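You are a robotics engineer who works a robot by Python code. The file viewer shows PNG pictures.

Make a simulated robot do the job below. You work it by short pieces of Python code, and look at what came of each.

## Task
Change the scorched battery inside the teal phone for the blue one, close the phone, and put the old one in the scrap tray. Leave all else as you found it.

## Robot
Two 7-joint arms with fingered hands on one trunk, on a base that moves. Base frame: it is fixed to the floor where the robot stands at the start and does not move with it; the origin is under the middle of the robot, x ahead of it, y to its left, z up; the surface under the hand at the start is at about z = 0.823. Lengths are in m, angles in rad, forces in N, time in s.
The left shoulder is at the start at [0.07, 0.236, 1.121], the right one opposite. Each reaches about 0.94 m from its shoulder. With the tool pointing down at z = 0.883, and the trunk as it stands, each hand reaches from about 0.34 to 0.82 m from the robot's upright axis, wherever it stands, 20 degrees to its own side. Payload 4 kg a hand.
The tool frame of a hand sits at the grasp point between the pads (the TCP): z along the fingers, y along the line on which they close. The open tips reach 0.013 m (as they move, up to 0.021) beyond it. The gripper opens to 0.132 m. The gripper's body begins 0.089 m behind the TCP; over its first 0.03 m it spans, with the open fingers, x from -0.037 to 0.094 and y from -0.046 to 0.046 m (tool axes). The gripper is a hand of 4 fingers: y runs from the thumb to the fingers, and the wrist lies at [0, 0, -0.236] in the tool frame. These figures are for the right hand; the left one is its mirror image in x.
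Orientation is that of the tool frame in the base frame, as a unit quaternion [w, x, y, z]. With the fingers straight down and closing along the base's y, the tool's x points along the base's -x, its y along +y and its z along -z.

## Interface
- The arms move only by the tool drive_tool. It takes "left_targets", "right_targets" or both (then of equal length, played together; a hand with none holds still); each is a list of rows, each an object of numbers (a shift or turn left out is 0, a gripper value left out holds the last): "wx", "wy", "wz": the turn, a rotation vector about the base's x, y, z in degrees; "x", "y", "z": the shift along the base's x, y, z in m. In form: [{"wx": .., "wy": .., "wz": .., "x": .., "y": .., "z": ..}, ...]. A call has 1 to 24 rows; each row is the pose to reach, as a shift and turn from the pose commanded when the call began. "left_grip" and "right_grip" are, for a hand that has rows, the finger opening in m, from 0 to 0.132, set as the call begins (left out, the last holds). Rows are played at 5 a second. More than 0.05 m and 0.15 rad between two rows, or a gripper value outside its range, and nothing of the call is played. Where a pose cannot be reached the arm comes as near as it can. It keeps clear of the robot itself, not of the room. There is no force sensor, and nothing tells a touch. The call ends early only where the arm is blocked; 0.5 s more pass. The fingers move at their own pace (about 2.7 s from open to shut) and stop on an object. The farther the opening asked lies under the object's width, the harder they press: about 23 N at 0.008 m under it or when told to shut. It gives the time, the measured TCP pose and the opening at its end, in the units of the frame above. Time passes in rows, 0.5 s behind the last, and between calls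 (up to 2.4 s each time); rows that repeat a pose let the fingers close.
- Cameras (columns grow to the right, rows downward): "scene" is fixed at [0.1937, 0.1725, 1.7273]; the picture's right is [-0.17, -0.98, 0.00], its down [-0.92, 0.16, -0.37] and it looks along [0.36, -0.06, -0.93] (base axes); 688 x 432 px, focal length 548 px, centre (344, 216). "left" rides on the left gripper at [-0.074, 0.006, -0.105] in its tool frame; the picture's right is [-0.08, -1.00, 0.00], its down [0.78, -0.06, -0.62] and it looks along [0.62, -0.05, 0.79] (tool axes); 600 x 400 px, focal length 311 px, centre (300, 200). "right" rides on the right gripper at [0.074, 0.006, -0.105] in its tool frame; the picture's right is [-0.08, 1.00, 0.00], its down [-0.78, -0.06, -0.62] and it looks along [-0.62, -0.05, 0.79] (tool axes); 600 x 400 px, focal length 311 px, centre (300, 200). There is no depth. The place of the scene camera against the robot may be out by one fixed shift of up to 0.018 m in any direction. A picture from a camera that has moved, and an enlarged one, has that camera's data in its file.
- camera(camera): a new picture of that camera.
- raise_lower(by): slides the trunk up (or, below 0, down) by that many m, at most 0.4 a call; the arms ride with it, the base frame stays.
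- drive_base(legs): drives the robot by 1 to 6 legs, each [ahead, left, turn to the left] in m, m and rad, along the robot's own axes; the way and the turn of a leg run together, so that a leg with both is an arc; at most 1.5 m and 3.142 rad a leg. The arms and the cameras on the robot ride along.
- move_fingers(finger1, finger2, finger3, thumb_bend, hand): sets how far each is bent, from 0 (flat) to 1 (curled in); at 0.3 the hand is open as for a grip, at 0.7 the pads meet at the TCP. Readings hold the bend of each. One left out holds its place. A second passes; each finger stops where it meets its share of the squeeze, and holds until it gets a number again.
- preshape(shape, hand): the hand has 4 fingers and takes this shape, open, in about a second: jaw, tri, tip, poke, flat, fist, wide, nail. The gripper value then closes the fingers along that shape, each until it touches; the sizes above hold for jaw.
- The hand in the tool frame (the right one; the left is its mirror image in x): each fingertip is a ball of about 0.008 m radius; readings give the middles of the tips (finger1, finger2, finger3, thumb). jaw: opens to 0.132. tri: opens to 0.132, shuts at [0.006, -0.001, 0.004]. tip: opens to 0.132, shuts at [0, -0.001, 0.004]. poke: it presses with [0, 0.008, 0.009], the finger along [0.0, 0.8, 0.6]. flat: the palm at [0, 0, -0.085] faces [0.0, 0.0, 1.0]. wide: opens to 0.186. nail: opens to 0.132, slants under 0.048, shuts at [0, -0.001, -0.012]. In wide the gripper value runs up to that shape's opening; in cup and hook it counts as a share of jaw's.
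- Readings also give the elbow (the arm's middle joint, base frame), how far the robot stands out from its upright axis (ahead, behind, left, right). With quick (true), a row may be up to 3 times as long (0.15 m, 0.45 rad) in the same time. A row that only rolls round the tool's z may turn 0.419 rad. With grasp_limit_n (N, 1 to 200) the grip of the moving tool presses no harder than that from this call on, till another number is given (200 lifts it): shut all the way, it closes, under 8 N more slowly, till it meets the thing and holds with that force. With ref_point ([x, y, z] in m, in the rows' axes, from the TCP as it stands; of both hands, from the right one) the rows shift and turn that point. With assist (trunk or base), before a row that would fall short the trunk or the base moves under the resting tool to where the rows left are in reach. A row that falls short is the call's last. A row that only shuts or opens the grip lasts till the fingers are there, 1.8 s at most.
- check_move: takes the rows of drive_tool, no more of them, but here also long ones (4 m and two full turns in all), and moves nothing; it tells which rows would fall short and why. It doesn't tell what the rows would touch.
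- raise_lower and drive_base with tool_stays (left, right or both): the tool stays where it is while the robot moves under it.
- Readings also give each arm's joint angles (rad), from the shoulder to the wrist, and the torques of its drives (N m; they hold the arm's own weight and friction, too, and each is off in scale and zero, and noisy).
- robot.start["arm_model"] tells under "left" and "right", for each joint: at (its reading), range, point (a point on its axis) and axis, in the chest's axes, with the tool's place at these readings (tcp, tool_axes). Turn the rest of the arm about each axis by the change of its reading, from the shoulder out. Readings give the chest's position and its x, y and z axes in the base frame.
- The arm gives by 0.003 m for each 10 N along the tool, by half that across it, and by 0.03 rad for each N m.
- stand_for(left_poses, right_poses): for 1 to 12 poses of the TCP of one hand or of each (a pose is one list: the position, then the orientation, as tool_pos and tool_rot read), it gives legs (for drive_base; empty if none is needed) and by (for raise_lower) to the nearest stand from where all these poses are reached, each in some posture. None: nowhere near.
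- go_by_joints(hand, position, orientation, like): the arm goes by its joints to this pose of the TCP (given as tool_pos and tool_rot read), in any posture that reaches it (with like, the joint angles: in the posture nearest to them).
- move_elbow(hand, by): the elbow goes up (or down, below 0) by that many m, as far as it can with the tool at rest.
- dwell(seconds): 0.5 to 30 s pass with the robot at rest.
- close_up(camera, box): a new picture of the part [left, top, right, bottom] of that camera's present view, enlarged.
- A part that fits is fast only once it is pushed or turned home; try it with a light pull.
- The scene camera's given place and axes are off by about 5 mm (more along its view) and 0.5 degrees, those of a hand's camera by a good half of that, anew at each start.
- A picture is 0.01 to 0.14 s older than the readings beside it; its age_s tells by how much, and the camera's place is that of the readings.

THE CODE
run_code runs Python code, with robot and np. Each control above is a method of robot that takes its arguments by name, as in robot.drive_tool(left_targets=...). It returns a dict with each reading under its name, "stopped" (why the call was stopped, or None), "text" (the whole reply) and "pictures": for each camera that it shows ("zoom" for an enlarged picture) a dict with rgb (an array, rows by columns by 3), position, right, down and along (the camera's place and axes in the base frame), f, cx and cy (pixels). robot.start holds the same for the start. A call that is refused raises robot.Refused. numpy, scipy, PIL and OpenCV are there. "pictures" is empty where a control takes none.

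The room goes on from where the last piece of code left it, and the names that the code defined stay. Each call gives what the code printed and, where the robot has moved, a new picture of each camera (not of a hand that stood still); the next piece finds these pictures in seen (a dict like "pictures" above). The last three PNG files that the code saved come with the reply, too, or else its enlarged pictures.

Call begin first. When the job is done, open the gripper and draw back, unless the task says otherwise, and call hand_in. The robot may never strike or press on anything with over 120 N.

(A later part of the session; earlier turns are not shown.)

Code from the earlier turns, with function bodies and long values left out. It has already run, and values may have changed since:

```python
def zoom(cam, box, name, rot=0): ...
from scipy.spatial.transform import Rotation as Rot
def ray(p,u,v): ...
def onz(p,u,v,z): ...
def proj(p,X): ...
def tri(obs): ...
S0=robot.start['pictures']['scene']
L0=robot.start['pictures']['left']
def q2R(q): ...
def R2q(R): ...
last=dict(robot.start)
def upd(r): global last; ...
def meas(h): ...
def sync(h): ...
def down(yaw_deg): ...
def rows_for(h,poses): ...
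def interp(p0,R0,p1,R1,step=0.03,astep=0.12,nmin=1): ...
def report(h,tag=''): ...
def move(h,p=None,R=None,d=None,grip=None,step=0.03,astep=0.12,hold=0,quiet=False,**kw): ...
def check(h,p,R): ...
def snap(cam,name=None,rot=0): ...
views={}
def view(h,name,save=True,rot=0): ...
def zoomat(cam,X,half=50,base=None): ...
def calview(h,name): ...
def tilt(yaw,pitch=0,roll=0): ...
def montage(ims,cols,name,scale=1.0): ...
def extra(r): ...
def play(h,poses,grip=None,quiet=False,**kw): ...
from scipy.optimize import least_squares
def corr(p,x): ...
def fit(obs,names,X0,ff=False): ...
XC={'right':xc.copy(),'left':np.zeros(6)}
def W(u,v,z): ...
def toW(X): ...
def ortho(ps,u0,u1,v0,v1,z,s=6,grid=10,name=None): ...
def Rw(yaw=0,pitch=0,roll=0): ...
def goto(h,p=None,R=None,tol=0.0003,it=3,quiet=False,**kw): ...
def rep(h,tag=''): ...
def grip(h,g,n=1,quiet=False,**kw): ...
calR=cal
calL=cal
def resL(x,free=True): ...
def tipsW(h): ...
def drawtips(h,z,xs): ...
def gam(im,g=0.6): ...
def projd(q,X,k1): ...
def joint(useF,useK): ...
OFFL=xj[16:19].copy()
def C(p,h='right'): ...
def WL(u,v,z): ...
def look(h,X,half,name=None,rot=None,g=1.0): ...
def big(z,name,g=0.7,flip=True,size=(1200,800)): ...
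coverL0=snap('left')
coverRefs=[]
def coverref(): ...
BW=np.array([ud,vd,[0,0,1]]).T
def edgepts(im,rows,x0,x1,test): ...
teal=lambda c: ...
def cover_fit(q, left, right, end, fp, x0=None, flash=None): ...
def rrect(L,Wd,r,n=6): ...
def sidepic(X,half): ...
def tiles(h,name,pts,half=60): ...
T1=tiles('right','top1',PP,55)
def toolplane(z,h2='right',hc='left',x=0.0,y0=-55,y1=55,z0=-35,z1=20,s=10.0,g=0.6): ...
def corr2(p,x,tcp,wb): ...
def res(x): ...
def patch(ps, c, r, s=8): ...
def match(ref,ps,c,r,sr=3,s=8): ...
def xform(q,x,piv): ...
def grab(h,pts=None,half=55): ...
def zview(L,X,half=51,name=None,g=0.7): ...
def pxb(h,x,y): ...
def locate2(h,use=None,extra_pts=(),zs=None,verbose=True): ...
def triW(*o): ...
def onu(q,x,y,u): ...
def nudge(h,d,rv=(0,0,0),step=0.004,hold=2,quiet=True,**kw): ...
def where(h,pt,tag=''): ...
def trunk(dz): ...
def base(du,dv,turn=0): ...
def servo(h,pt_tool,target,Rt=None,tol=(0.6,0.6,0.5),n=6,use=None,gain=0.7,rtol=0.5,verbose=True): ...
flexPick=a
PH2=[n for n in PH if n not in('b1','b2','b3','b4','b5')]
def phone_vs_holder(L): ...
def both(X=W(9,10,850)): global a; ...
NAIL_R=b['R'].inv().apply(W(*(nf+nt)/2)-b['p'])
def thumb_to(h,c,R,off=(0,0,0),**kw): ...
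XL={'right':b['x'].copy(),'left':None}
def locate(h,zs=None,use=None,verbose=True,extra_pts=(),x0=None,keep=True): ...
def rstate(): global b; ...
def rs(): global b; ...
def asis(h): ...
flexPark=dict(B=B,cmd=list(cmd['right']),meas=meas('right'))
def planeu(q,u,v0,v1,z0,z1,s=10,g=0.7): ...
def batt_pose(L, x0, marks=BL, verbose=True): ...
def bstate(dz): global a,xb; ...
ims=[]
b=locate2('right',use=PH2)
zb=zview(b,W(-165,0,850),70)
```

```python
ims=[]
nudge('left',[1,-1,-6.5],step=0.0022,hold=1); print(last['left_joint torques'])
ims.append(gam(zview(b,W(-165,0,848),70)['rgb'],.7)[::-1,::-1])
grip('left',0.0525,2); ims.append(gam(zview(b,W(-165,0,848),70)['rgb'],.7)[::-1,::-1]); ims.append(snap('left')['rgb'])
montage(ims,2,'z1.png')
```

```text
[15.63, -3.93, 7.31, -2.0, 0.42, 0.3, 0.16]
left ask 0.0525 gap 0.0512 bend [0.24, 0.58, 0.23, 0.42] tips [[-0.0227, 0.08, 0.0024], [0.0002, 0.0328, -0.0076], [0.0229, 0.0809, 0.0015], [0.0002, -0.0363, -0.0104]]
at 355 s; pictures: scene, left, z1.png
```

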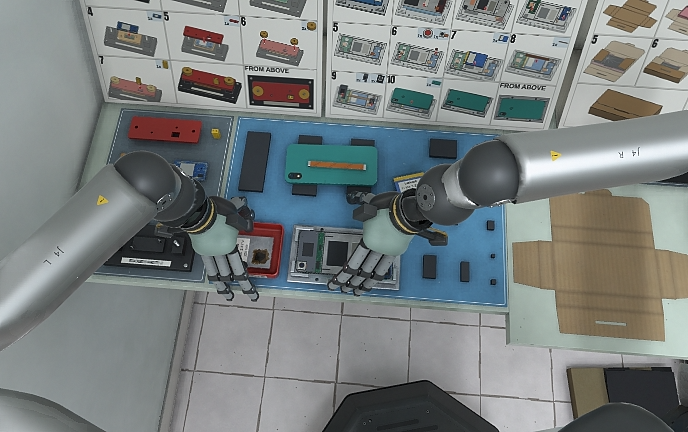

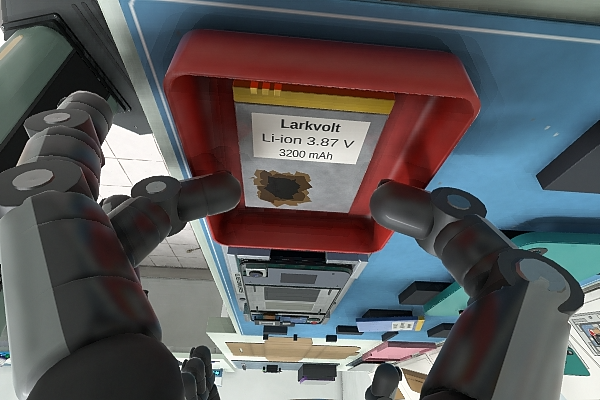

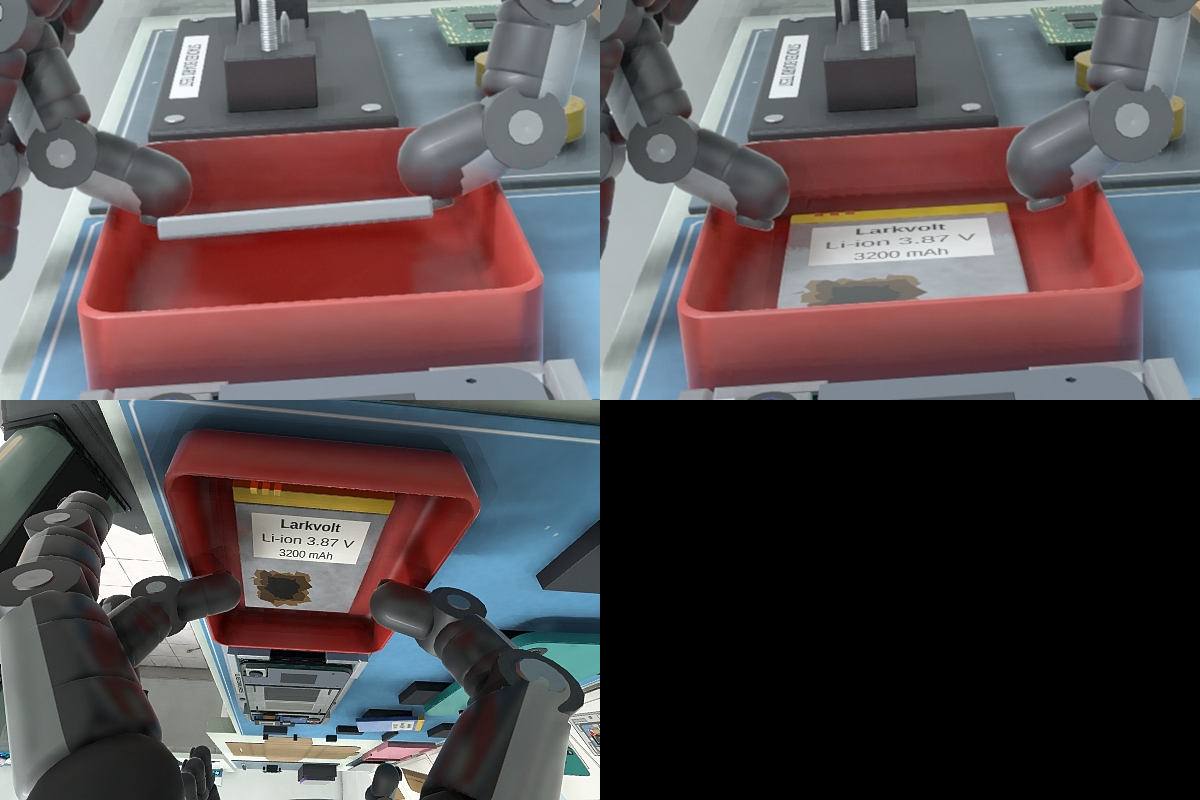

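```python
nudge('left',[0,0,40],step=0.008,hold=0)
upd(robot.preshape(shape='jaw',hand='left')); grip('left',0.132,2,quiet=True,grasp_limit_n=200)
move('left',WL(-170,20,930),Rw(90,25))
move('right',W(0,0,900),Rw(90,0),hold=1)
b=locate('right',use=PH2,extra_pts=[W(u,v,842) for u in(-36,3,42) for v in(-27,31)]); bay1=b
ortho(b['qs'],-60,70,-45,45,843,s=8,grid=5,name='z1.png')
move('right',W(105,100,900),Rw(18,0),hold=1)
B=asis('right'); zs=[zview(B,W(u,v,836),55) for u,v in((90,150),(130,160),(100,85),(148,95),(115,120))]; B['qs']+=zs; blueV1=B
ortho(B['qs'],60,180,60,180,835.3,s=7,grid=10,name='z2.png');
```

```text
left t 358.4 pos [0.5395 0.2719 0.9289] err mm [-0.6 -3.2  1.2] rot err [ 0.03 -0.25  0.05] gap 0.132 stop None
 right t 360.1 pos [0.4806 0.1178 0.9008] err mm [1.3 1.  0.8] rot err [-0.09 -0.07  0.18] gap 0.1314 stop None
right n 9 good 9 TCP(P) [  0.78   1.88 902.61] minus reading [2.06 0.91 1.81] rot [ 0.7  -0.39 -0.46]
 right t 362.9 pos [ 0.5511 -0.0095  0.9019] err mm [0.8 0.2 1.9] rot err [-0.11 -0.   -0.14] gap 0.1314 stop None
at 363 s; pictures: scene, right, left, z1.png, z2.png
```

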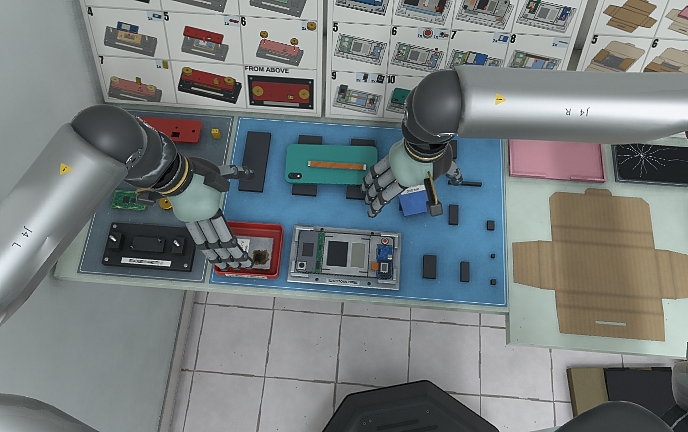

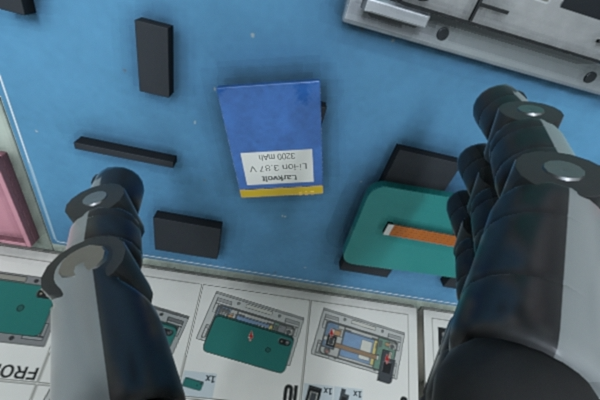

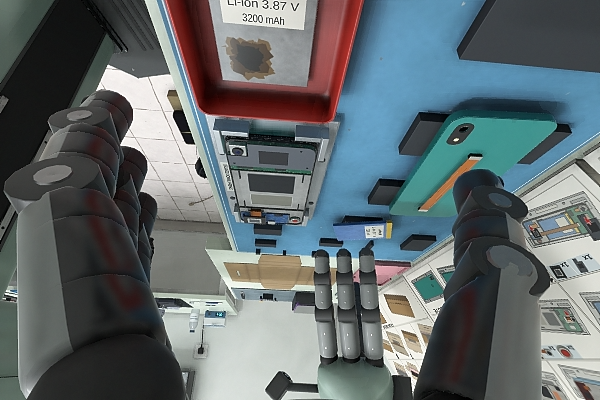

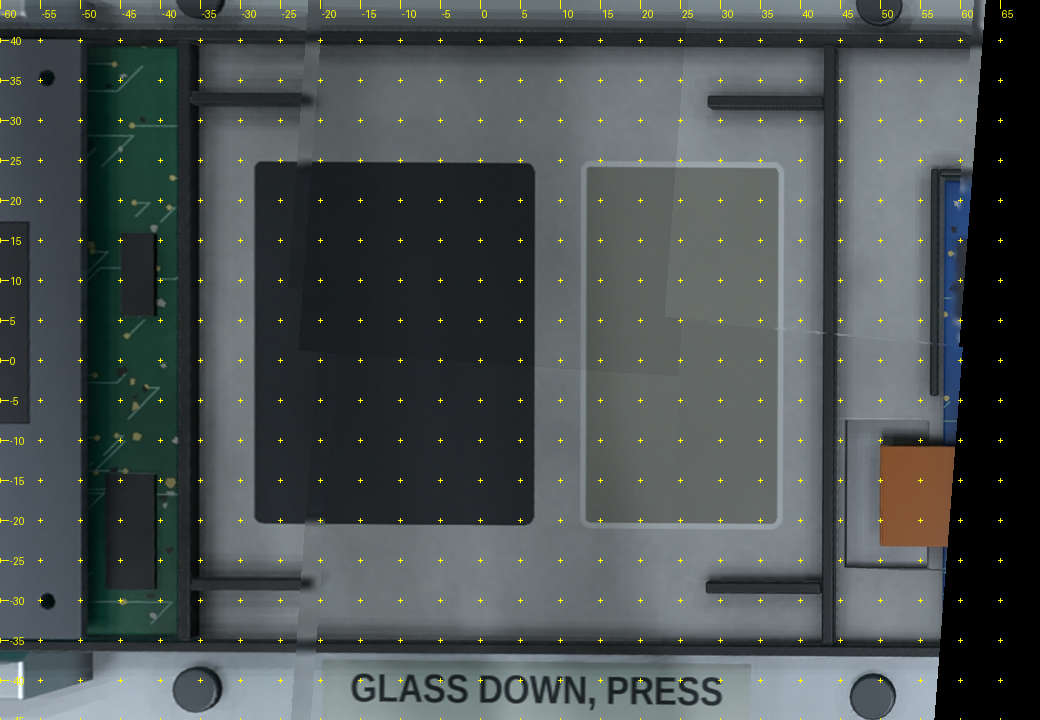

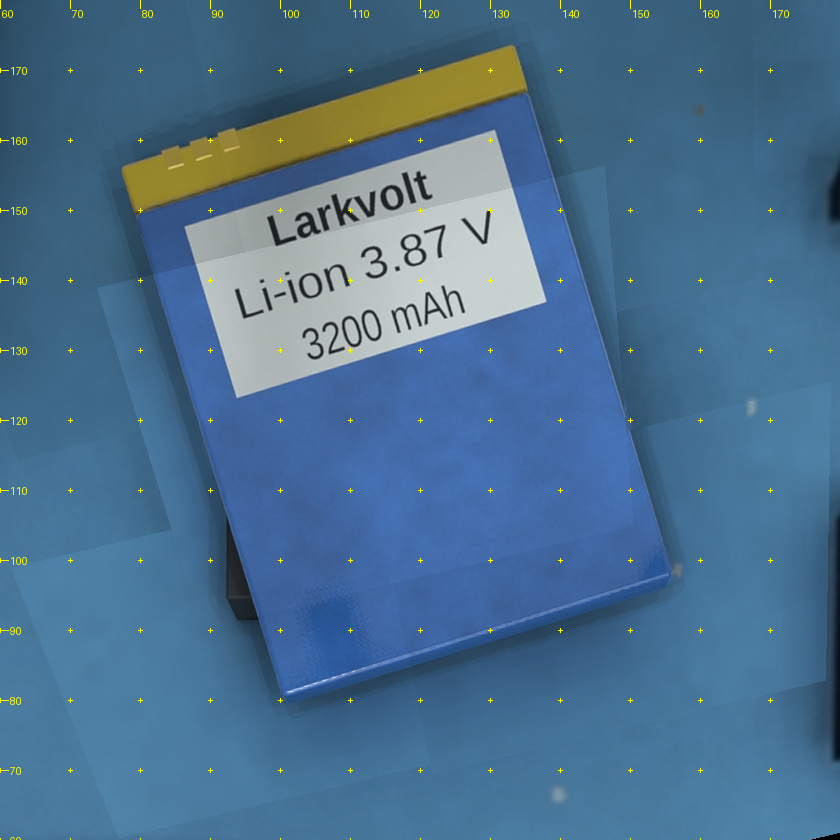

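```python
c0=np.array([3,2.2,845.6])
pts=[((-24.9,-20.6),(185,227)),((-24.9,25.2),(495,130)),((0.15,25.2),(546,301)),((0.15,-20.6),(237,398)),((-29,-26.85),(134,211)),((-29,31.1),(528,92)),((41.6,-26.6),(286,691)),((41.6,30.9),(668,572))]
q0=blueV1['qs'][0]
ob=[(np.array([*m,845.6]),proj(q0,W(60+x/7,180-y/7,835.3))) for m,(x,y) in pts]
def res(y):
    R=Rot.from_rotvec(np.radians(y[3:]))
    return np.concatenate([proj(q0,W(*(c0+y[:3]+R.apply(c-c0))))-uv for c,uv in ob])
s=least_squares(res,[114,125,-8,0,0,-73]); xblue=s.x; print(np.round(xblue,2),np.round(s.fun,2), 'centre',c0+xblue[:3], Rot.from_rotvec(np.radians(xblue[3:])).as_euler('zyx',degrees=True))
def in_part(qs,x,c0=c0):
    R=Rot.from_rotvec(np.radians(x[3:])); Rb=Rot.from_matrix(BW@R.as_matrix()@BW.T); out=[]
    for q in qs:
        q=dict(q); q['position']=W(*c0)+Rb.inv().apply(q['position']-W(*(c0+x[:3])))
        for k in('right','down','along'): q[k]=Rb.inv().apply(q[k])
        out.append(q)
    return out
qb=in_part(blueV1['qs'],xblue)
montage([ortho(qb,-45,50,-32,36,845.6,s=9,grid=5),ortho(T1,-45,50,-32,36,845.6,s=9,grid=5)],1,'z1.png')
```

```text
[113.8  124.57  -9.6    1.07   1.19 -72.87] [-0.15  0.08  0.13 -0.07  0.01 -0.27 -0.31 -0.02 -0.13 -0.08  0.41  0.4
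  0.28  0.09 -0.22 -0.1 ] centre [116.8021 126.7714 836.004 ] [-72.8743   0.2998   1.4629]
at 363 s; pictures: z1.png
```

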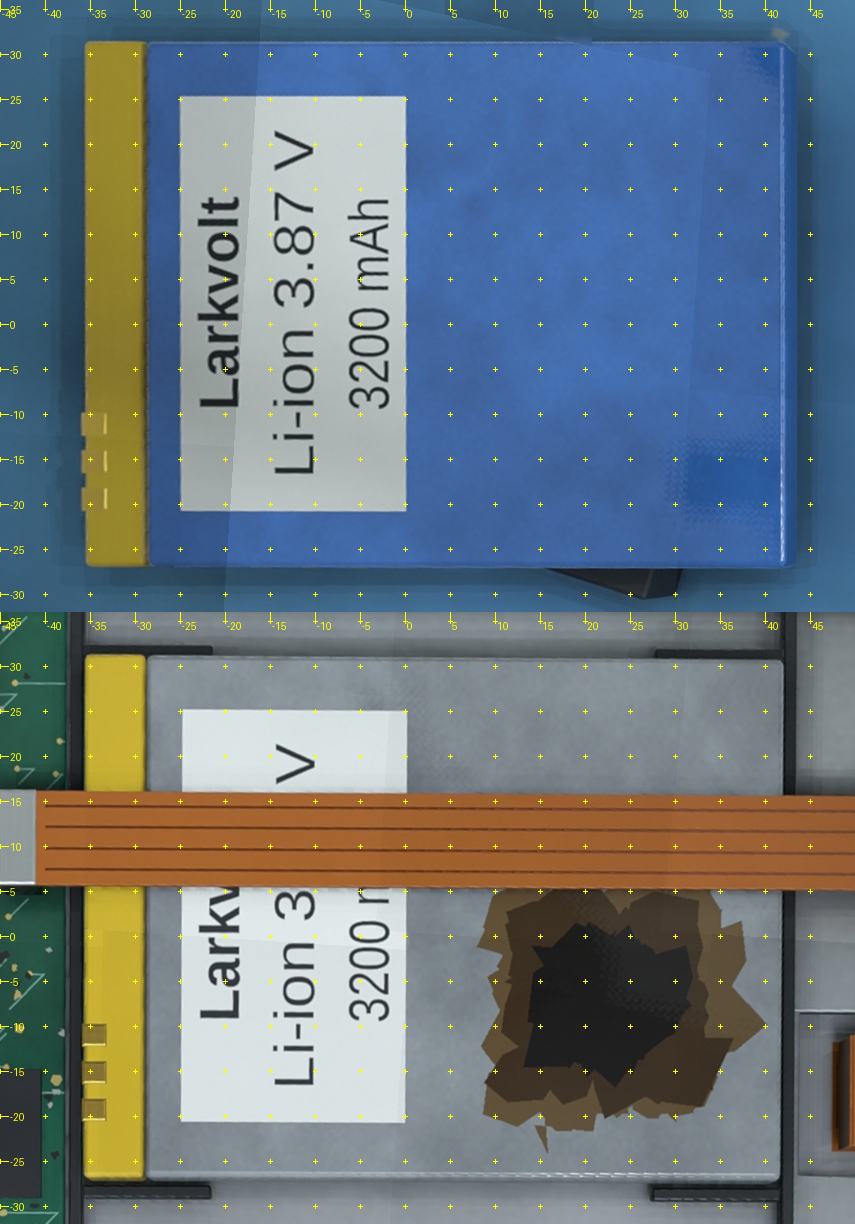

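```python
BB={}
for n,(u,v,r) in dict(c1=(-24.9,25.3,3),c2=(0.1,25.3,3),c3=(-24.9,-20.7,3),c4=(0.1,-20.7,3),t1=(-20.5,-5,3.5),t2=(-20.5,9,3.5),t3=(-12,-13,3.5),t4=(-12,4,3.5),t5=(-12,17,3.5),t6=(-4,-5,3.5),t7=(-4,9,3.5),y1=(-33,-15,2.2)).items():
    c=np.array([u,v,845.6]); BB[n]=dict(c=c,r=r,ref=patch(qb,c,r))
BB.pop('y1')
def part_pts(x,marks): 
    R=Rot.from_rotvec(np.radians(x[3:])); return [W(*(c0+x[:3]+R.apply(l['c']-c0))) for l in marks.values()]
def batt_pose(L,x0,marks,verbose=True,prior=(0.01,0.01,0.01,0.01,0.01,0.01)):
    x=np.array(x0,float); x0=x.copy()
    for it,sr in enumerate((4,2,1.2)):
        qs=in_part(L['qs'],x); ob=[]
        for n,l in marks.items():
            m=match(l['ref'],qs,l['c'],l['r'],sr)
            if m is not None and m[1]>0.72: ob.append((l['c'],proj(qs[0],W(l['c'][0]+m[0][0],l['c'][1]+m[0][1],l['c'][2]))))
        def res(y):
            R=Rot.from_rotvec(np.radians(y[3:]))
            return np.concatenate([proj(L['qs'][0],W(*(c0+y[:3]+R.apply(c-c0))))-uv for c,uv in ob]+[(y-x0)*prior])
        s=least_squares(res,x,loss='cauchy',f_scale=0.4); x=s.x
    if verbose: print('battery',len(ob),np.round(x,2),'res',np.round(np.abs(s.fun[:-6]).max(),2) if ob else None)
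    return x
def asis2(h,pts,half=60):
    zs=grab(h,pts,half); qs0=[C(z,h) for z in zs]; piv=qs0[0]['position'].copy(); x=XL[h]
    p,R=meas(h); p=p-(OFFL if h=='left' else 0); Rb=Rot.from_rotvec(x[3:])
    return dict(h=h,qs=[xform(q,x,piv) for q in qs0],x=x,piv=piv,zs=zs,p=piv+Rb.apply(p-piv)+x[:3],R=Rb*R)
def in_frame(x,X): return c0+Rot.from_rotvec(np.radians(x[3:])).inv().apply(toW(X)-c0-x[:3])
def servo_blue(target,tol,n=5):
    global xblue,B
    tol=np.array(tol)
    for i in range(n+1):
        B=asis2('right',part_pts(xblue,BB)); xl=xblue.copy(); xl[3:5]=0
        xblue=batt_pose(B,xl,BB,False,(0.01,0.01,0.01,1,1,0.01))
        cur=in_frame(xblue,B['p']+B['R'].apply(NAIL_R)); e=np.array(target)-cur
        er=np.degrees(BW.T@(Rw(90+xblue[5])*B['R'].inv()).as_rotvec())
        print(' servo',np.round(cur,2),'rot err',np.round(er,2),'batt',np.round(xblue,1))
        if i==n or ((np.abs(e)<tol).all() and np.abs(er).max()<0.6): break
        g=np.where(np.abs(e)>3,1-0.9/np.maximum(np.abs(e),1),0.7); g=np.where(np.abs(e)<tol*0.6,0,g)
        nudge('right',Rot.from_euler('z',xblue[5],degrees=True).apply(e*g),np.where(np.abs(er)>0.4,er*0.8,0),hold=1)
upd(robot.preshape(shape='nail',hand='right')); grip('right',0.0525,3,grasp_limit_n=200)
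move('right',W(116,126,868),Rw(17),step=0.015,hold=1)
move('left',WL(-60,90,900),Rw(90,33),step=0.03,hold=0)
servo_blue([3.1,2.0,858],(1.2,1.2,1.5),4)
A=asis('left'); zview(A,W(116,126,840),70,'z1.png');
```

```text
right ask 0.0525 gap 0.0523 bend [0.03, 0.57, 0.01, 0.42] tips [[0.0225, 0.0986, -0.0081], [0.0001, 0.0343, -0.0084], [-0.0231, 0.1019, -0.0107], [-0.0002, -0.036, -0.0094]]
 right t 367.9 pos [ 0.575  -0.0286  0.8712] err mm [ 2.2 -1.9  3.2] rot err [ 0.12 -0.11 -0.06] gap 0.0523 stop None
 left t 369.4 pos [0.5811 0.1503 0.8999] err mm [ 0.3 -0.9  2.2] rot err [0.14 0.08 0.04] gap 0.132 stop None
 servo [ -1.45   7.41 886.72] rot err [-0.78  0.25  0.51] batt [114.9 121.8  -8.4   0.2   0.2 -73. ]
 servo [  3.87   0.56 852.63] rot err [-0.22  0.4   0.16] batt [115.2 122.5  -6.9   0.4   0.5 -73. ]
 servo [  5.15   1.65 858.61] rot err [-0.22  0.4   0.28] batt [114.1 123.6  -7.6   0.3   0.3 -72.9]
 servo [  3.06   1.05 859.65] rot err [-0.21 -0.07  0.24] batt [114.5 123.3  -7.6   0.3   0.5 -72.9]
 servo [  3.22   1.47 857.79] rot err [-0.1  -0.04  0.45] batt [114.2 123.   -6.4   0.3   0.5 -72.8]
at 373 s; pictures: scene, right, left, z1.png
```

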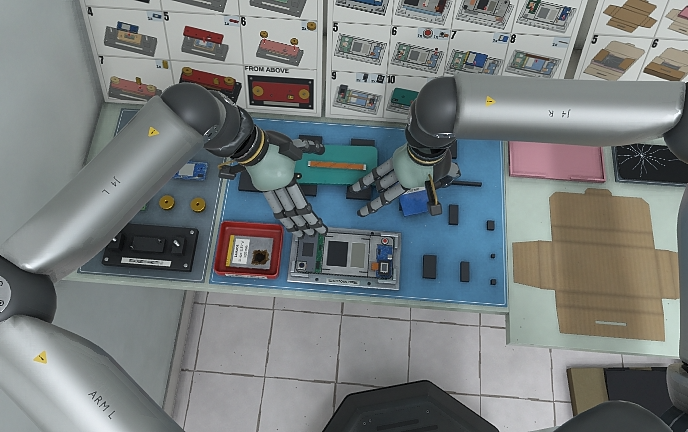

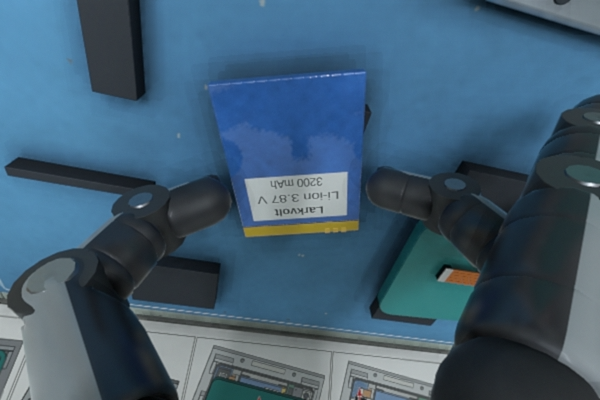

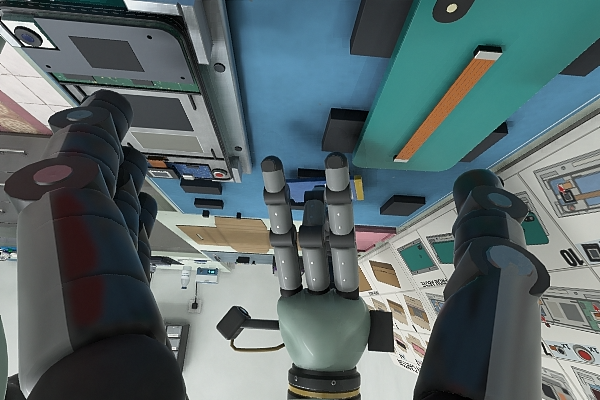

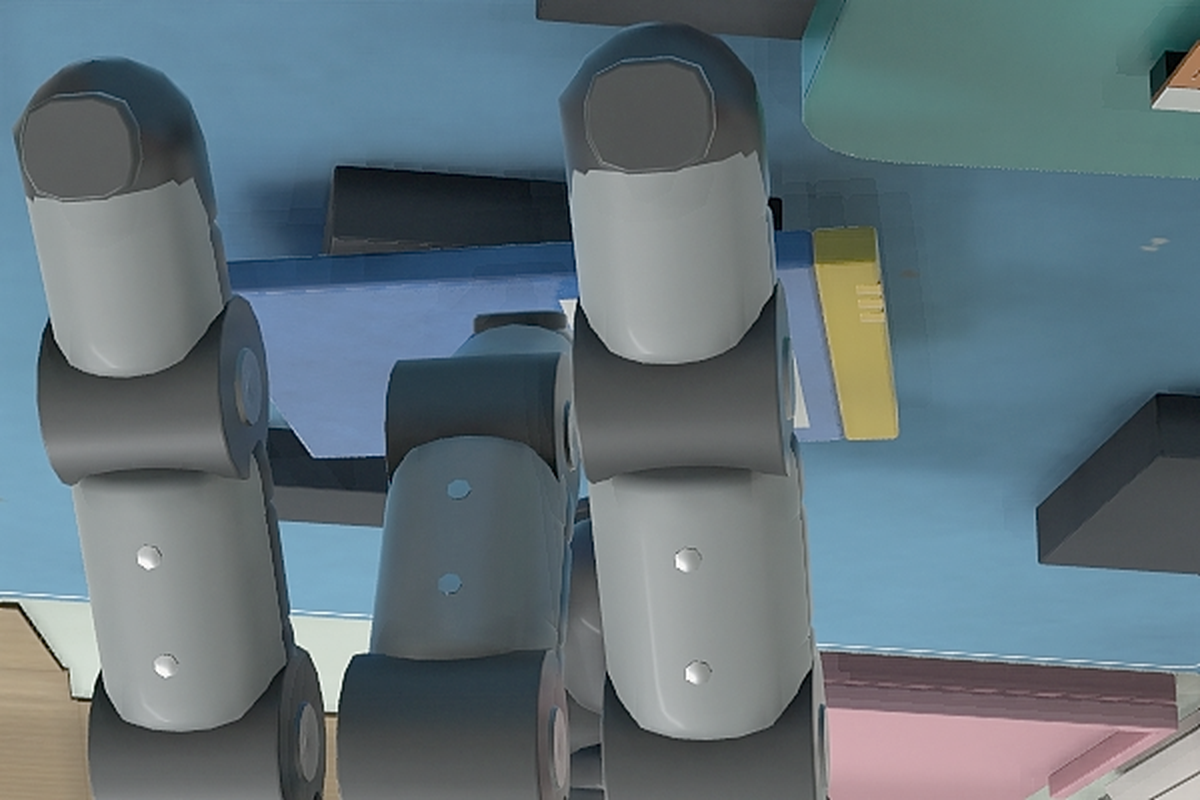

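```python
servo_blue([3.1,2.0,850.5],(1.0,1.0,1.2),4)
servo_blue([3.1,2.0,845.8],(1.0,0.9,0.5),8)
A=asis('left'); zview(A,W(100,122,836),51,'z1.png'); zview(B,W(116,126,836),130,'z2.png');
```

```text
servo [  3.22   1.48 857.79] rot err [-0.1  -0.04  0.44] batt [114.2 123.   -6.4   0.3   0.5 -72.8]
 servo [  3.11   1.48 851.92] rot err [-0.24  0.04 -0.22] batt [115.4 122.4  -8.1   0.4   0.6 -72.9]
 servo [  3.38   3.86 850.97] rot err [-0.24  0.04 -0.23] batt [114.8 122.1  -6.4   0.4   0.6 -72.9]
 servo [  3.63   1.32 848.96] rot err [-0.24  0.04 -0.26] batt [115.3 123.5  -6.8   0.4   0.5 -73. ]
 servo [  3.64   1.2  848.93] rot err [-0.24  0.04 -0.25] batt [115.4 123.6  -6.8   0.4   0.6 -73. ]
 servo [  3.65   1.2  848.93] rot err [-0.24  0.04 -0.25] batt [115.4 123.6  -6.8   0.4   0.6 -73. ]
 servo [  3.89   1.73 848.94] rot err [-0.24  0.04 -0.26] batt [115.1 122.1  -6.5   0.5   0.4 -73. ]
 servo [  4.87   3.04 846.41] rot err [-0.24  0.04 -0.19] batt [114.3 124.1  -7.    0.5   0.5 -72.9]
 servo [  2.6    2.67 844.06] rot err [-0.24  0.04 -0.06] batt [114.4 123.1  -6.1   0.4   0.5 -72.8]
 servo [  2.81   2.88 848.06] rot err [-0.24  0.04  0.19] batt [113.1 123.5  -6.7   0.5   0.6 -72.5]
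 servo [  1.94  -0.07 847.85] rot err [-0.24  0.04  0.47] batt [114.9 123.4  -8.    0.5   0.5 -72.2]
 servo [  3.69   2.77 843.91] rot err [-0.03 -0.26  0.4 ] batt [114.3 123.3  -6.3   0.7   0.5 -71.9]
 servo [  2.07   4.14 844.71] rot err [-0.03 -0.26  0.47] batt [113.3 122.3  -6.    0.5   0.6 -71.8]
 servo [  3.69   1.82 847.36] rot err [ 0.02 -0.    0.16] batt [112.7 123.8  -7.6   0.5   0.5 -71.6]
at 380 s; pictures: scene, right, z1.png, z2.png
```

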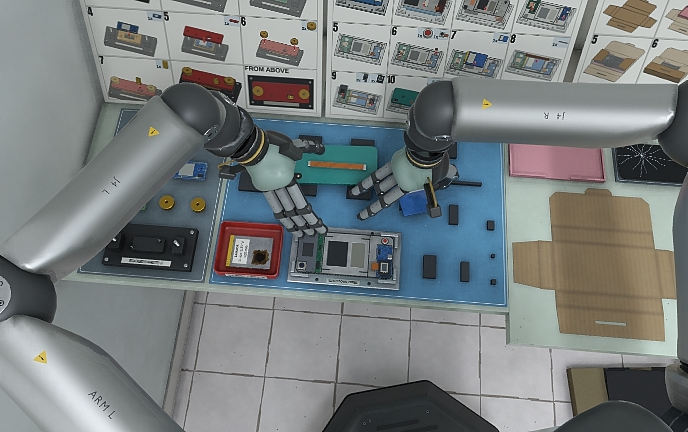

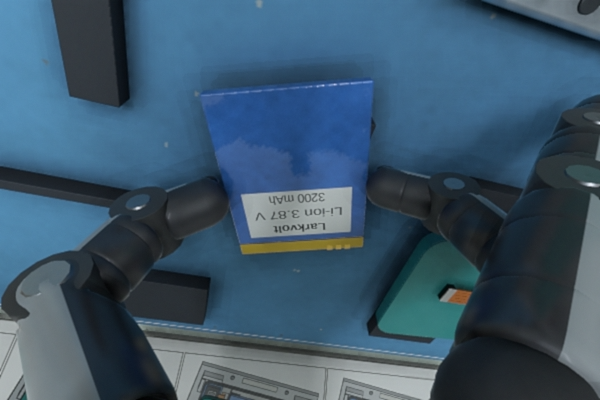

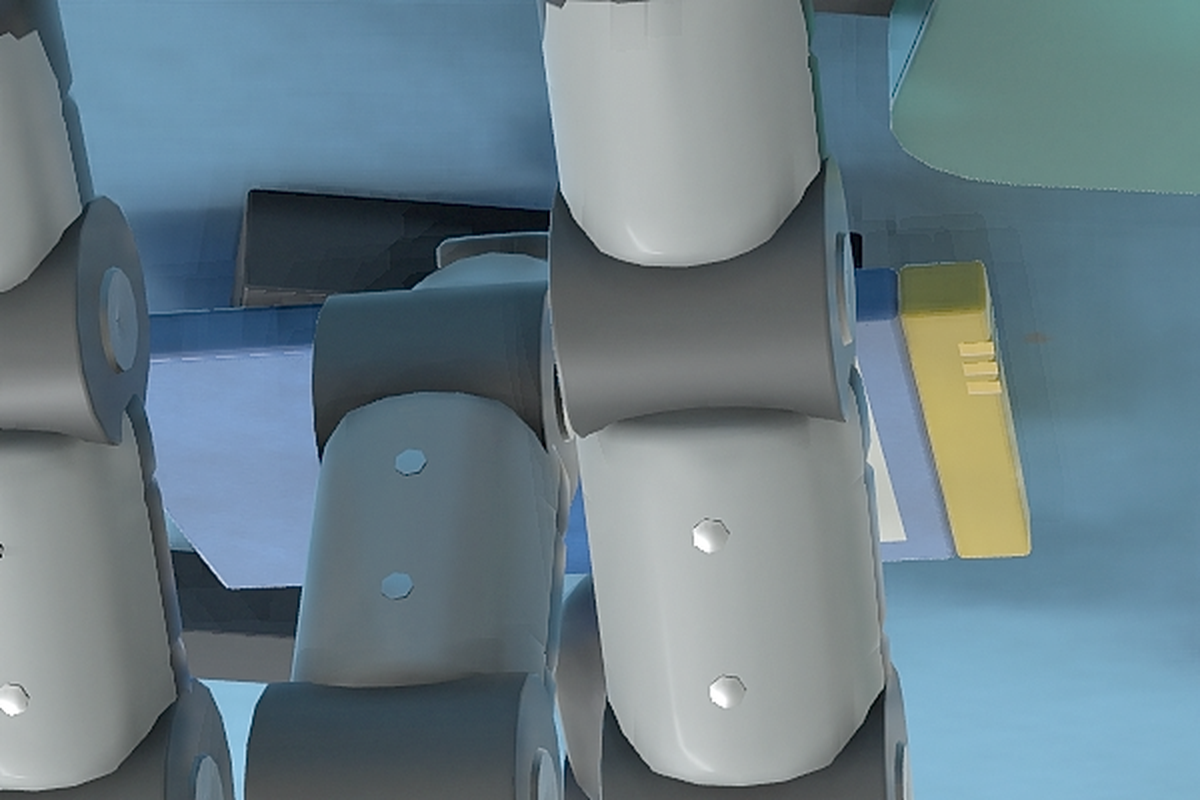

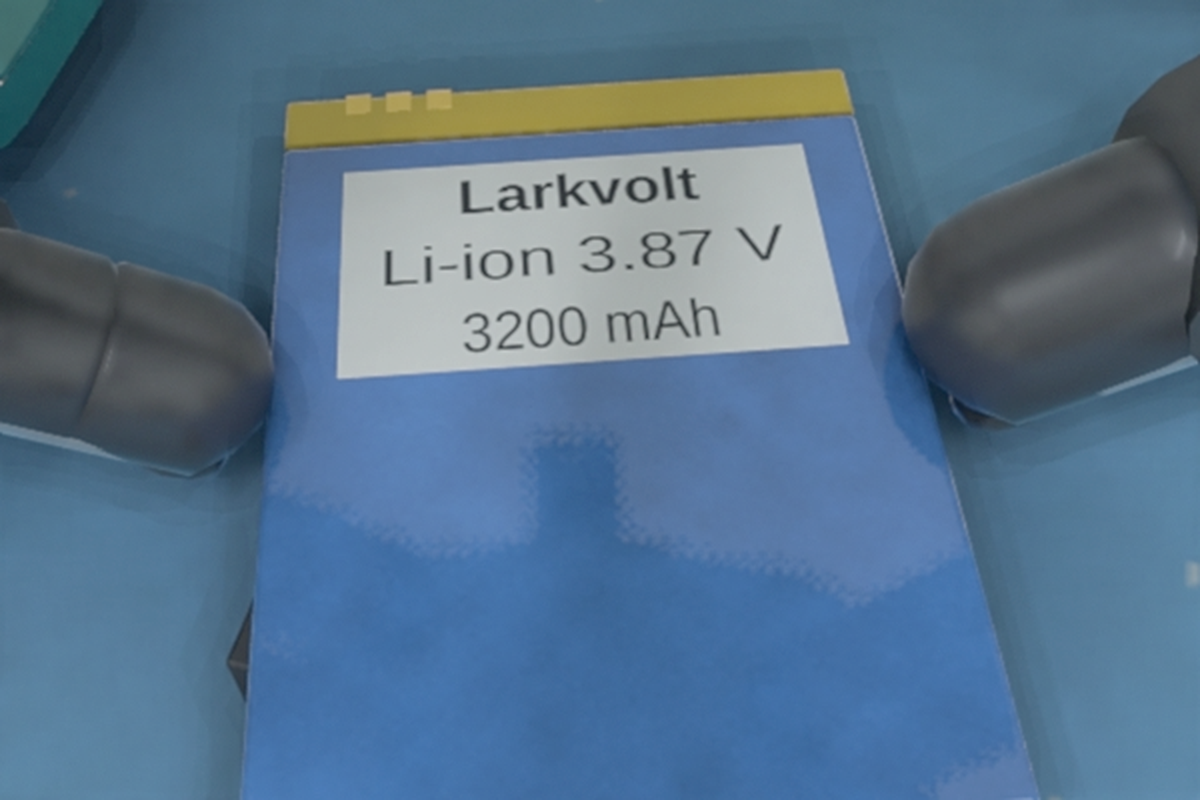

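```python
grip('right',0.04,6,grasp_limit_n=5)
B=asis2('right',part_pts(xblue,BB)); xblue=batt_pose(B,xblue,BB); print(in_frame(xblue,B['p']+B['R'].apply(NAIL_R)))
A=asis('left'); za=zview(A,W(90,120,835),51,'z1.png'); zview(B,W(116,126,836),130,'z2.png')
print(toW(za['position']))
```

```text
right ask 0.04 gap 0.0474 bend [0.14, 0.6, 0.1, 0.42] tips [[0.0225, 0.09, -0.0019], [0.0003, 0.0313, -0.0099], [-0.023, 0.0934, -0.0054], [0.0001, -0.0339, -0.0113]]
battery 11 [113.22 122.27  -7.12   0.71   1.68 -71.52] res 0.11
[  1.5176   2.3709 846.7953]
[-180.3484   83.1147  951.6667]
at 382 s; pictures: scene, right, z1.png, z2.png
```

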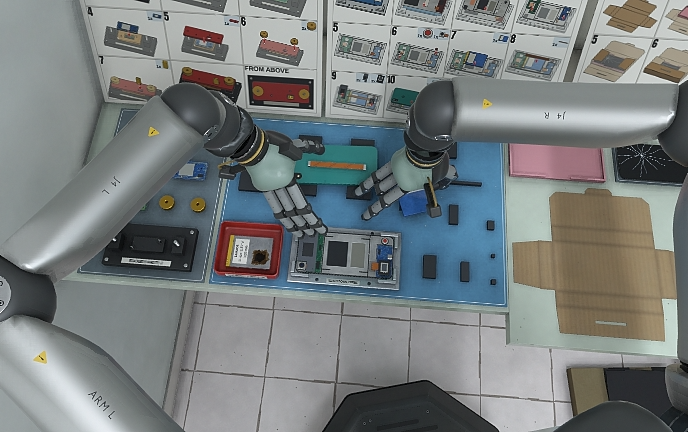

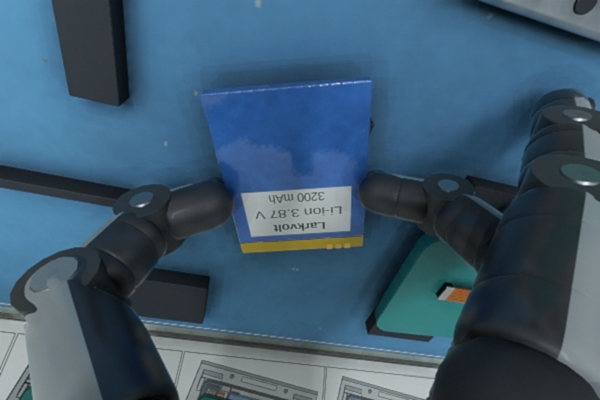

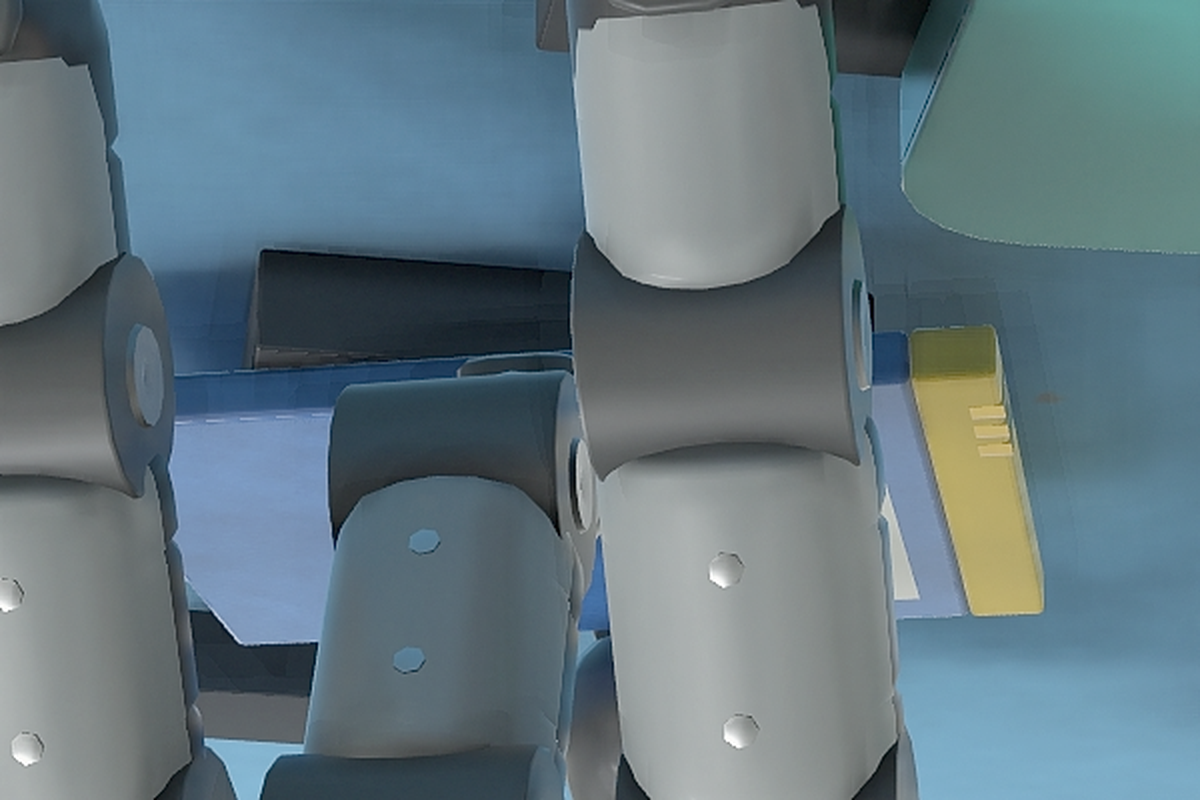

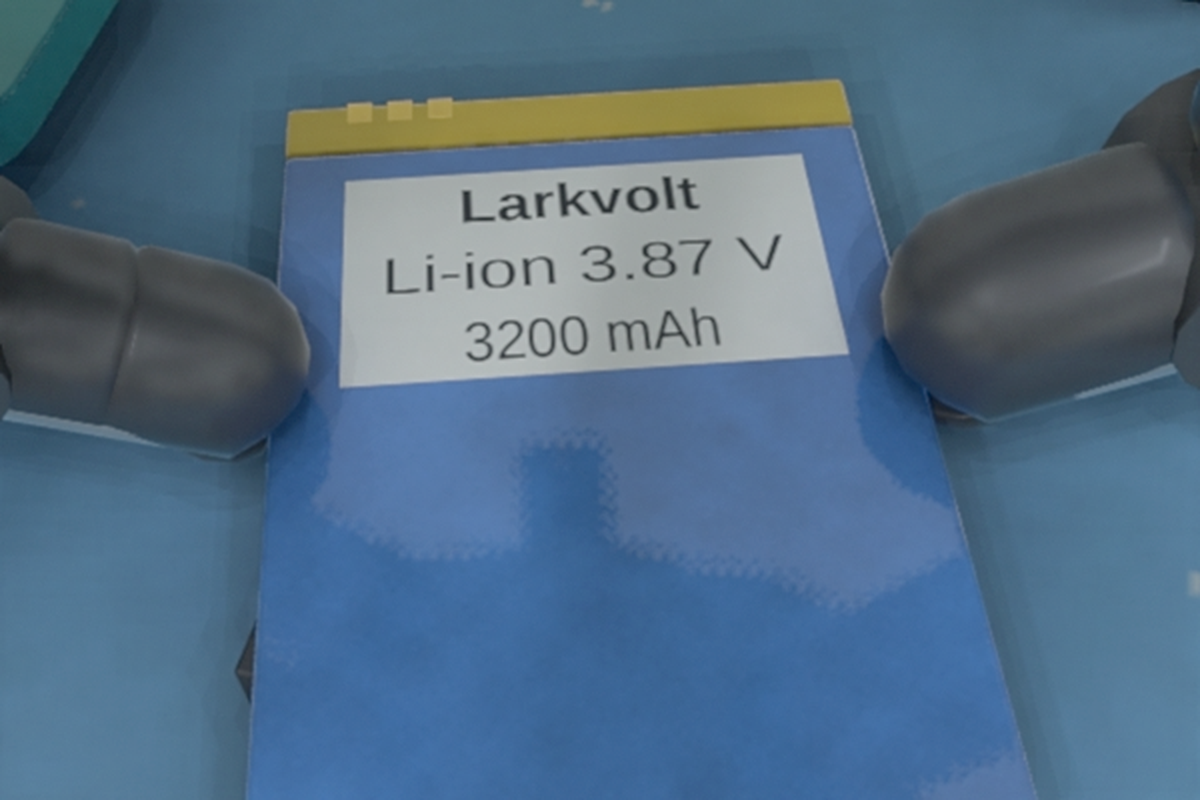

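```python
grip('right',0.04,3,grasp_limit_n=10)
def inhand(dz=0):
    global B,xblue
    xblue[2]+=dz; B=asis2('right',part_pts(xblue,BB)); xblue=batt_pose(B,xblue,BB); print('nail point in battery',np.round(in_frame(xblue,B['p']+B['R'].apply(NAIL_R)),2),last['right_finger_gap'])
inhand()
nudge('right',[0,0,5],step=0.0017,hold=1); inhand(5)
upd(robot.dwell(seconds=3)); inhand()
za=zview(A,W(90,120,838),51,'z1.png')
```

```text
right ask 0.04 gap 0.0472 bend [0.21, 0.6, 0.12, 0.42] tips [[0.0225, 0.0825, 0.0022], [-0.0007, 0.0303, -0.011], [-0.0225, 0.0923, -0.0037], [0.0001, -0.0339, -0.0113]]
battery 11 [113.28 122.62  -7.96   0.35   2.16 -71.5 ] res 0.12
nail point in battery [  1.78   1.88 847.92] 0.0472
battery 11 [112.75 121.89  -1.91   0.58   1.99 -71.52] res 0.11
nail point in battery [  3.99   1.21 847.03] 0.0472
battery 11 [112.7  121.88  -1.82   0.6    1.98 -71.52] res 0.12
nail point in battery [  3.89   1.17 847.03] 0.0472
at 387 s; pictures: scene, right, z1.png
```

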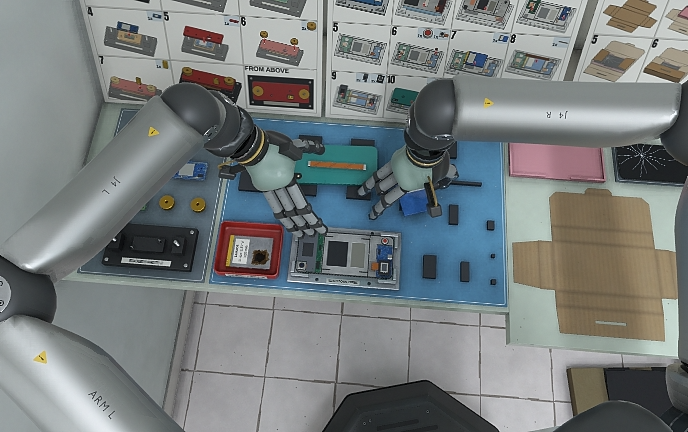

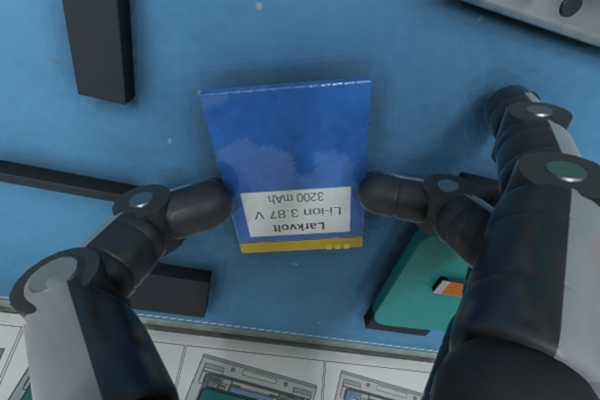

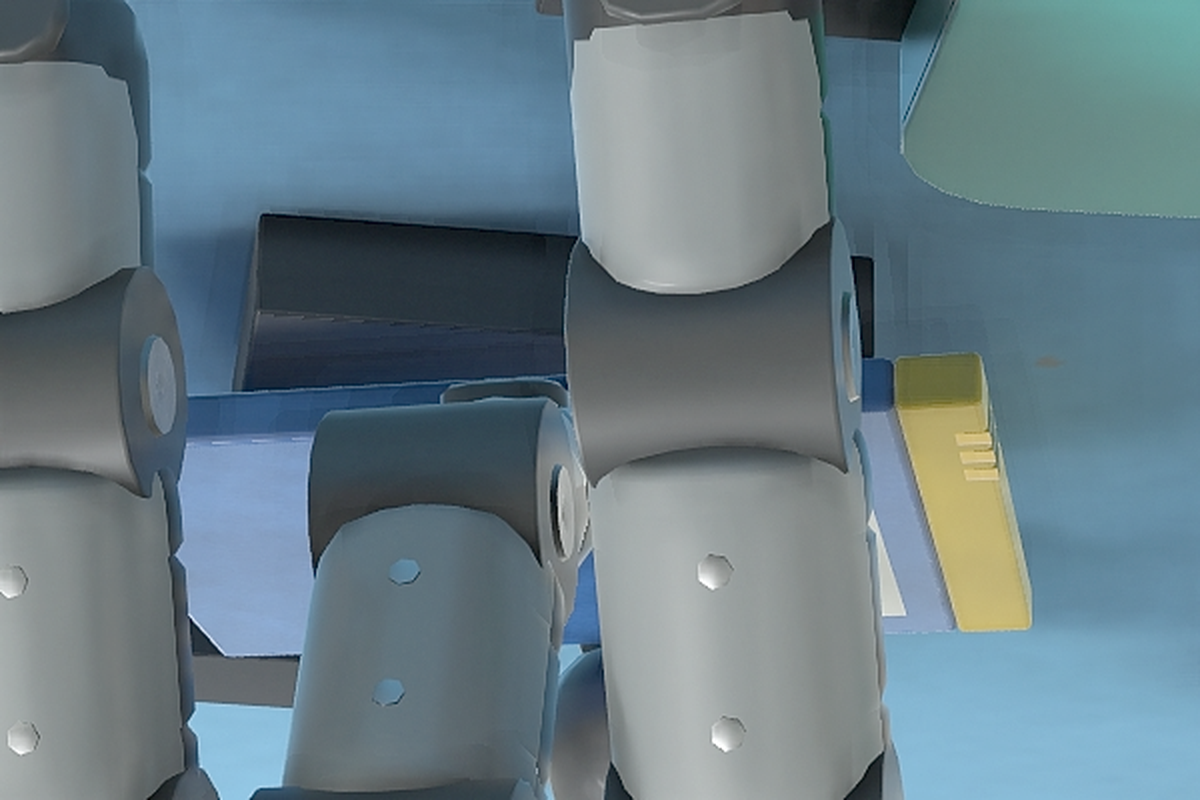

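```python
def mount(z):
    p,R=z['tool']; M=np.array([z['right'],z['down'],z['along']]).T
    return R.inv().apply(z['position']-p)*1000, R.inv()*Rot.from_matrix(M)
MS={'right':[c['base'] for c in calR]+[views['top1'][0],views['front1'][0],blueV1['zs'][0],bay1['zs'][0],B['zs'][0],flexPark['B']['zs'][0]],'left':[c['base'] for c in calL]+[flexPick['zs'][0],A['zs'][0],coverL0]+coverRefs}
MOUNT={}
for h,l in MS.items():
    m=[mount(z) for z in l]; Rm=Rot.concatenate([x[1] for x in m]).mean(); pm=np.mean([x[0] for x in m],0); MOUNT[h]=(pm/1000,Rm)
    print(h,pm)
    for x in m: print('  ',np.round(x[0]-pm,2),np.round((x[1]*Rm.inv()).as_rotvec(degrees=True),2))
```

```text
right [  73.9092    6.0575 -104.2556]
   [-0.72 -0.31 -0.38] [-0.07  0.08 -0.04]
   [-0.09  0.02  0.47] [ 0.04 -0.04  0.03]
   [ 1.1   0.41 -0.56] [ 0.02 -0.02 -0.  ]
   [1.24 1.44 0.91] [-0.07  0.03  0.17]
   [-0.64  0.21  0.1 ] [-0.01  0.02 -0.01]
   [-0.06 -1.12 -1.06] [-0.14 -0.03  0.  ]
   [-0.96  0.37 -0.65] [ 0.11  0.09 -0.05]
   [-0.09 -0.85 -0.69] [-0.1  -0.1  -0.04]
   [ 0.95 -0.63  1.43] [ 0.03 -0.11  0.08]
   [0.29 1.04 0.45] [ 0.14 -0.21 -0.05]
   [0.54 0.23 0.64] [ 0.04  0.08 -0.08]
   [-1.75 -0.32 -0.38] [0.09 0.09 0.04]
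   [ 0.21 -0.49 -0.28] [-0.08  0.11 -0.03]
left [ -73.1358    5.8775 -104.886 ]
   [ 0.2  -3.06 -1.81] [-0.09 -0.14  0.1 ]
   [-0.56  0.55  0.67] [-0.04  0.07 -0.06]
   [-1.23 -0.38  1.26] [0.08 0.08 0.11]
   [-0.6   1.81  0.54] [-0.1  -0.08 -0.09]
   [-0.19  1.3   0.02] [-0.05  0.1   0.04]
   [ 0.04  0.26 -0.13] [0.13 0.02 0.13]
   [ 1.61 -1.02 -0.95] [ 0.01 -0.01  0.01]
   [0.59 1.25 0.13] [-0.11 -0.16  0.03]
   [ 0.65 -0.53 -0.63] [ 0.03  0.06 -0.13]
   [ 0.4  -0.29  0.17] [ 0.1   0.05 -0.02]
   [-0.62  1.24 -0.23] [0.01 0.06 0.03]
   [-0.28 -1.14  0.97] [ 0.04 -0.07 -0.14]
at 387 s; pictures: none, as the robot has not moved
```

```python
def tool_from_cam(q,h):
    M=np.array([q['right'],q['down'],q['along']]).T; M0=M@Rot.from_rotvec(XC[h][3:6]).as_matrix().T
    pos=q['position']-M0@XC[h][:3]; R=Rot.from_matrix(M0)*MOUNT[h][1].inv()
    return pos-R.apply(MOUNT[h][0]),R
_locate,_asis,_asis2=locate,asis,asis2
def fixtool(L): L['p'],L['R']=tool_from_cam(L['qs'][0],L['h']); return L
def locate(h,*a_,**k): return fixtool(_locate(h,*a_,**k))
def asis(h): return fixtool(_asis(h))
def asis2(h,*a_,**k): return fixtool(_asis2(h,*a_,**k))
inhand()
move('left',WL(-130,20,905),Rw(90,33),step=0.03,quiet=True)
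nudge('right',[0,0,35],step=0.007,hold=0)
print(np.round([toW(t) for t in tipsW('right')],1))
p1=W(3,2,872); print(check('right',p1,Rw(90)).split('\n')[0])
move('right',W(100,90,876),Rw(50),step=0.012,astep=0.06); print(last['right_finger_gap'])
move('right',W(2,1,872),Rw(90),step=0.012,astep=0.06); print(last['right_finger_gap'])
move('right',W(2,1,856),Rw(90),step=0.005,hold=1)
move('left',WL(-95,3,890),Rw(90,33),step=0.03,hold=1)
b=locate('right',use=PH2,extra_pts=[W(l['c'][0],l['c'][1],858) for l in BB.values()]); xb=batt_pose(b,[0,0,13,0,0,0],BB)
a=locate2('left',use=PH2,extra_pts=[W(l['c'][0],l['c'][1],858) for l in BB.values()]); xb2=batt_pose(a,xb,BB)
za=zview(a,W(-5,2,852),85,'z1.png')
```

```text
battery 11 [112.7  121.88  -1.82   0.6    1.98 -71.52] res 0.12
nail point in battery [  2.3    1.69 847.26] 0.0472
[[ 45.1  75.4 870.1]
 [ 83.2 112.9 886.2]
 [ 21.6 116.7 874.7]
 [145.  134.6 884.2]]
every row is in reach
 right t 391.7 pos [ 0.5406 -0.0011  0.8772] err mm [-1.2  1.2  1.2] rot err [-0.32  0.26 -0.31] gap 0.0472 stop None
0.0472
 right t 394.4 pos [0.4797 0.1154 0.8727] err mm [-0.1  0.8  0.7] rot err [-0.07  0.09 -0.07] gap 0.0472 stop None
0.0472
 right t 395.4 pos [0.4802 0.1139 0.8574] err mm [ 0.4 -0.7  1.4] rot err [ 0.02  0.16 -0.24] gap 0.0472 stop None
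 left t 396.3 pos [0.5048 0.2056 0.8862] err mm [-0.3 -1.  -1.5] rot err [ 0.04 -0.14  0.12] gap 0.132 stop None
right n 7 good 7 TCP(P) [  5.06   1.55 857.66] minus reading [ 2.76  0.07 -0.04] rot [ 0.68 -0.47 -0.4 ]
battery 11 [ 1.4   2.97 13.17 -1.24  1.35 -0.27] res 0.23
left n 7 good 7 TCP(P) [-97.98   3.98 887.04] minus reading [-4.03  1.05 -1.45] rot [ 0.99 -0.75 -0.62]
battery 10 [ 3.41  2.96 13.62 -1.34  0.74 -0.58] res 0.84
at 396 s; pictures: scene, right, left, z1.png
```

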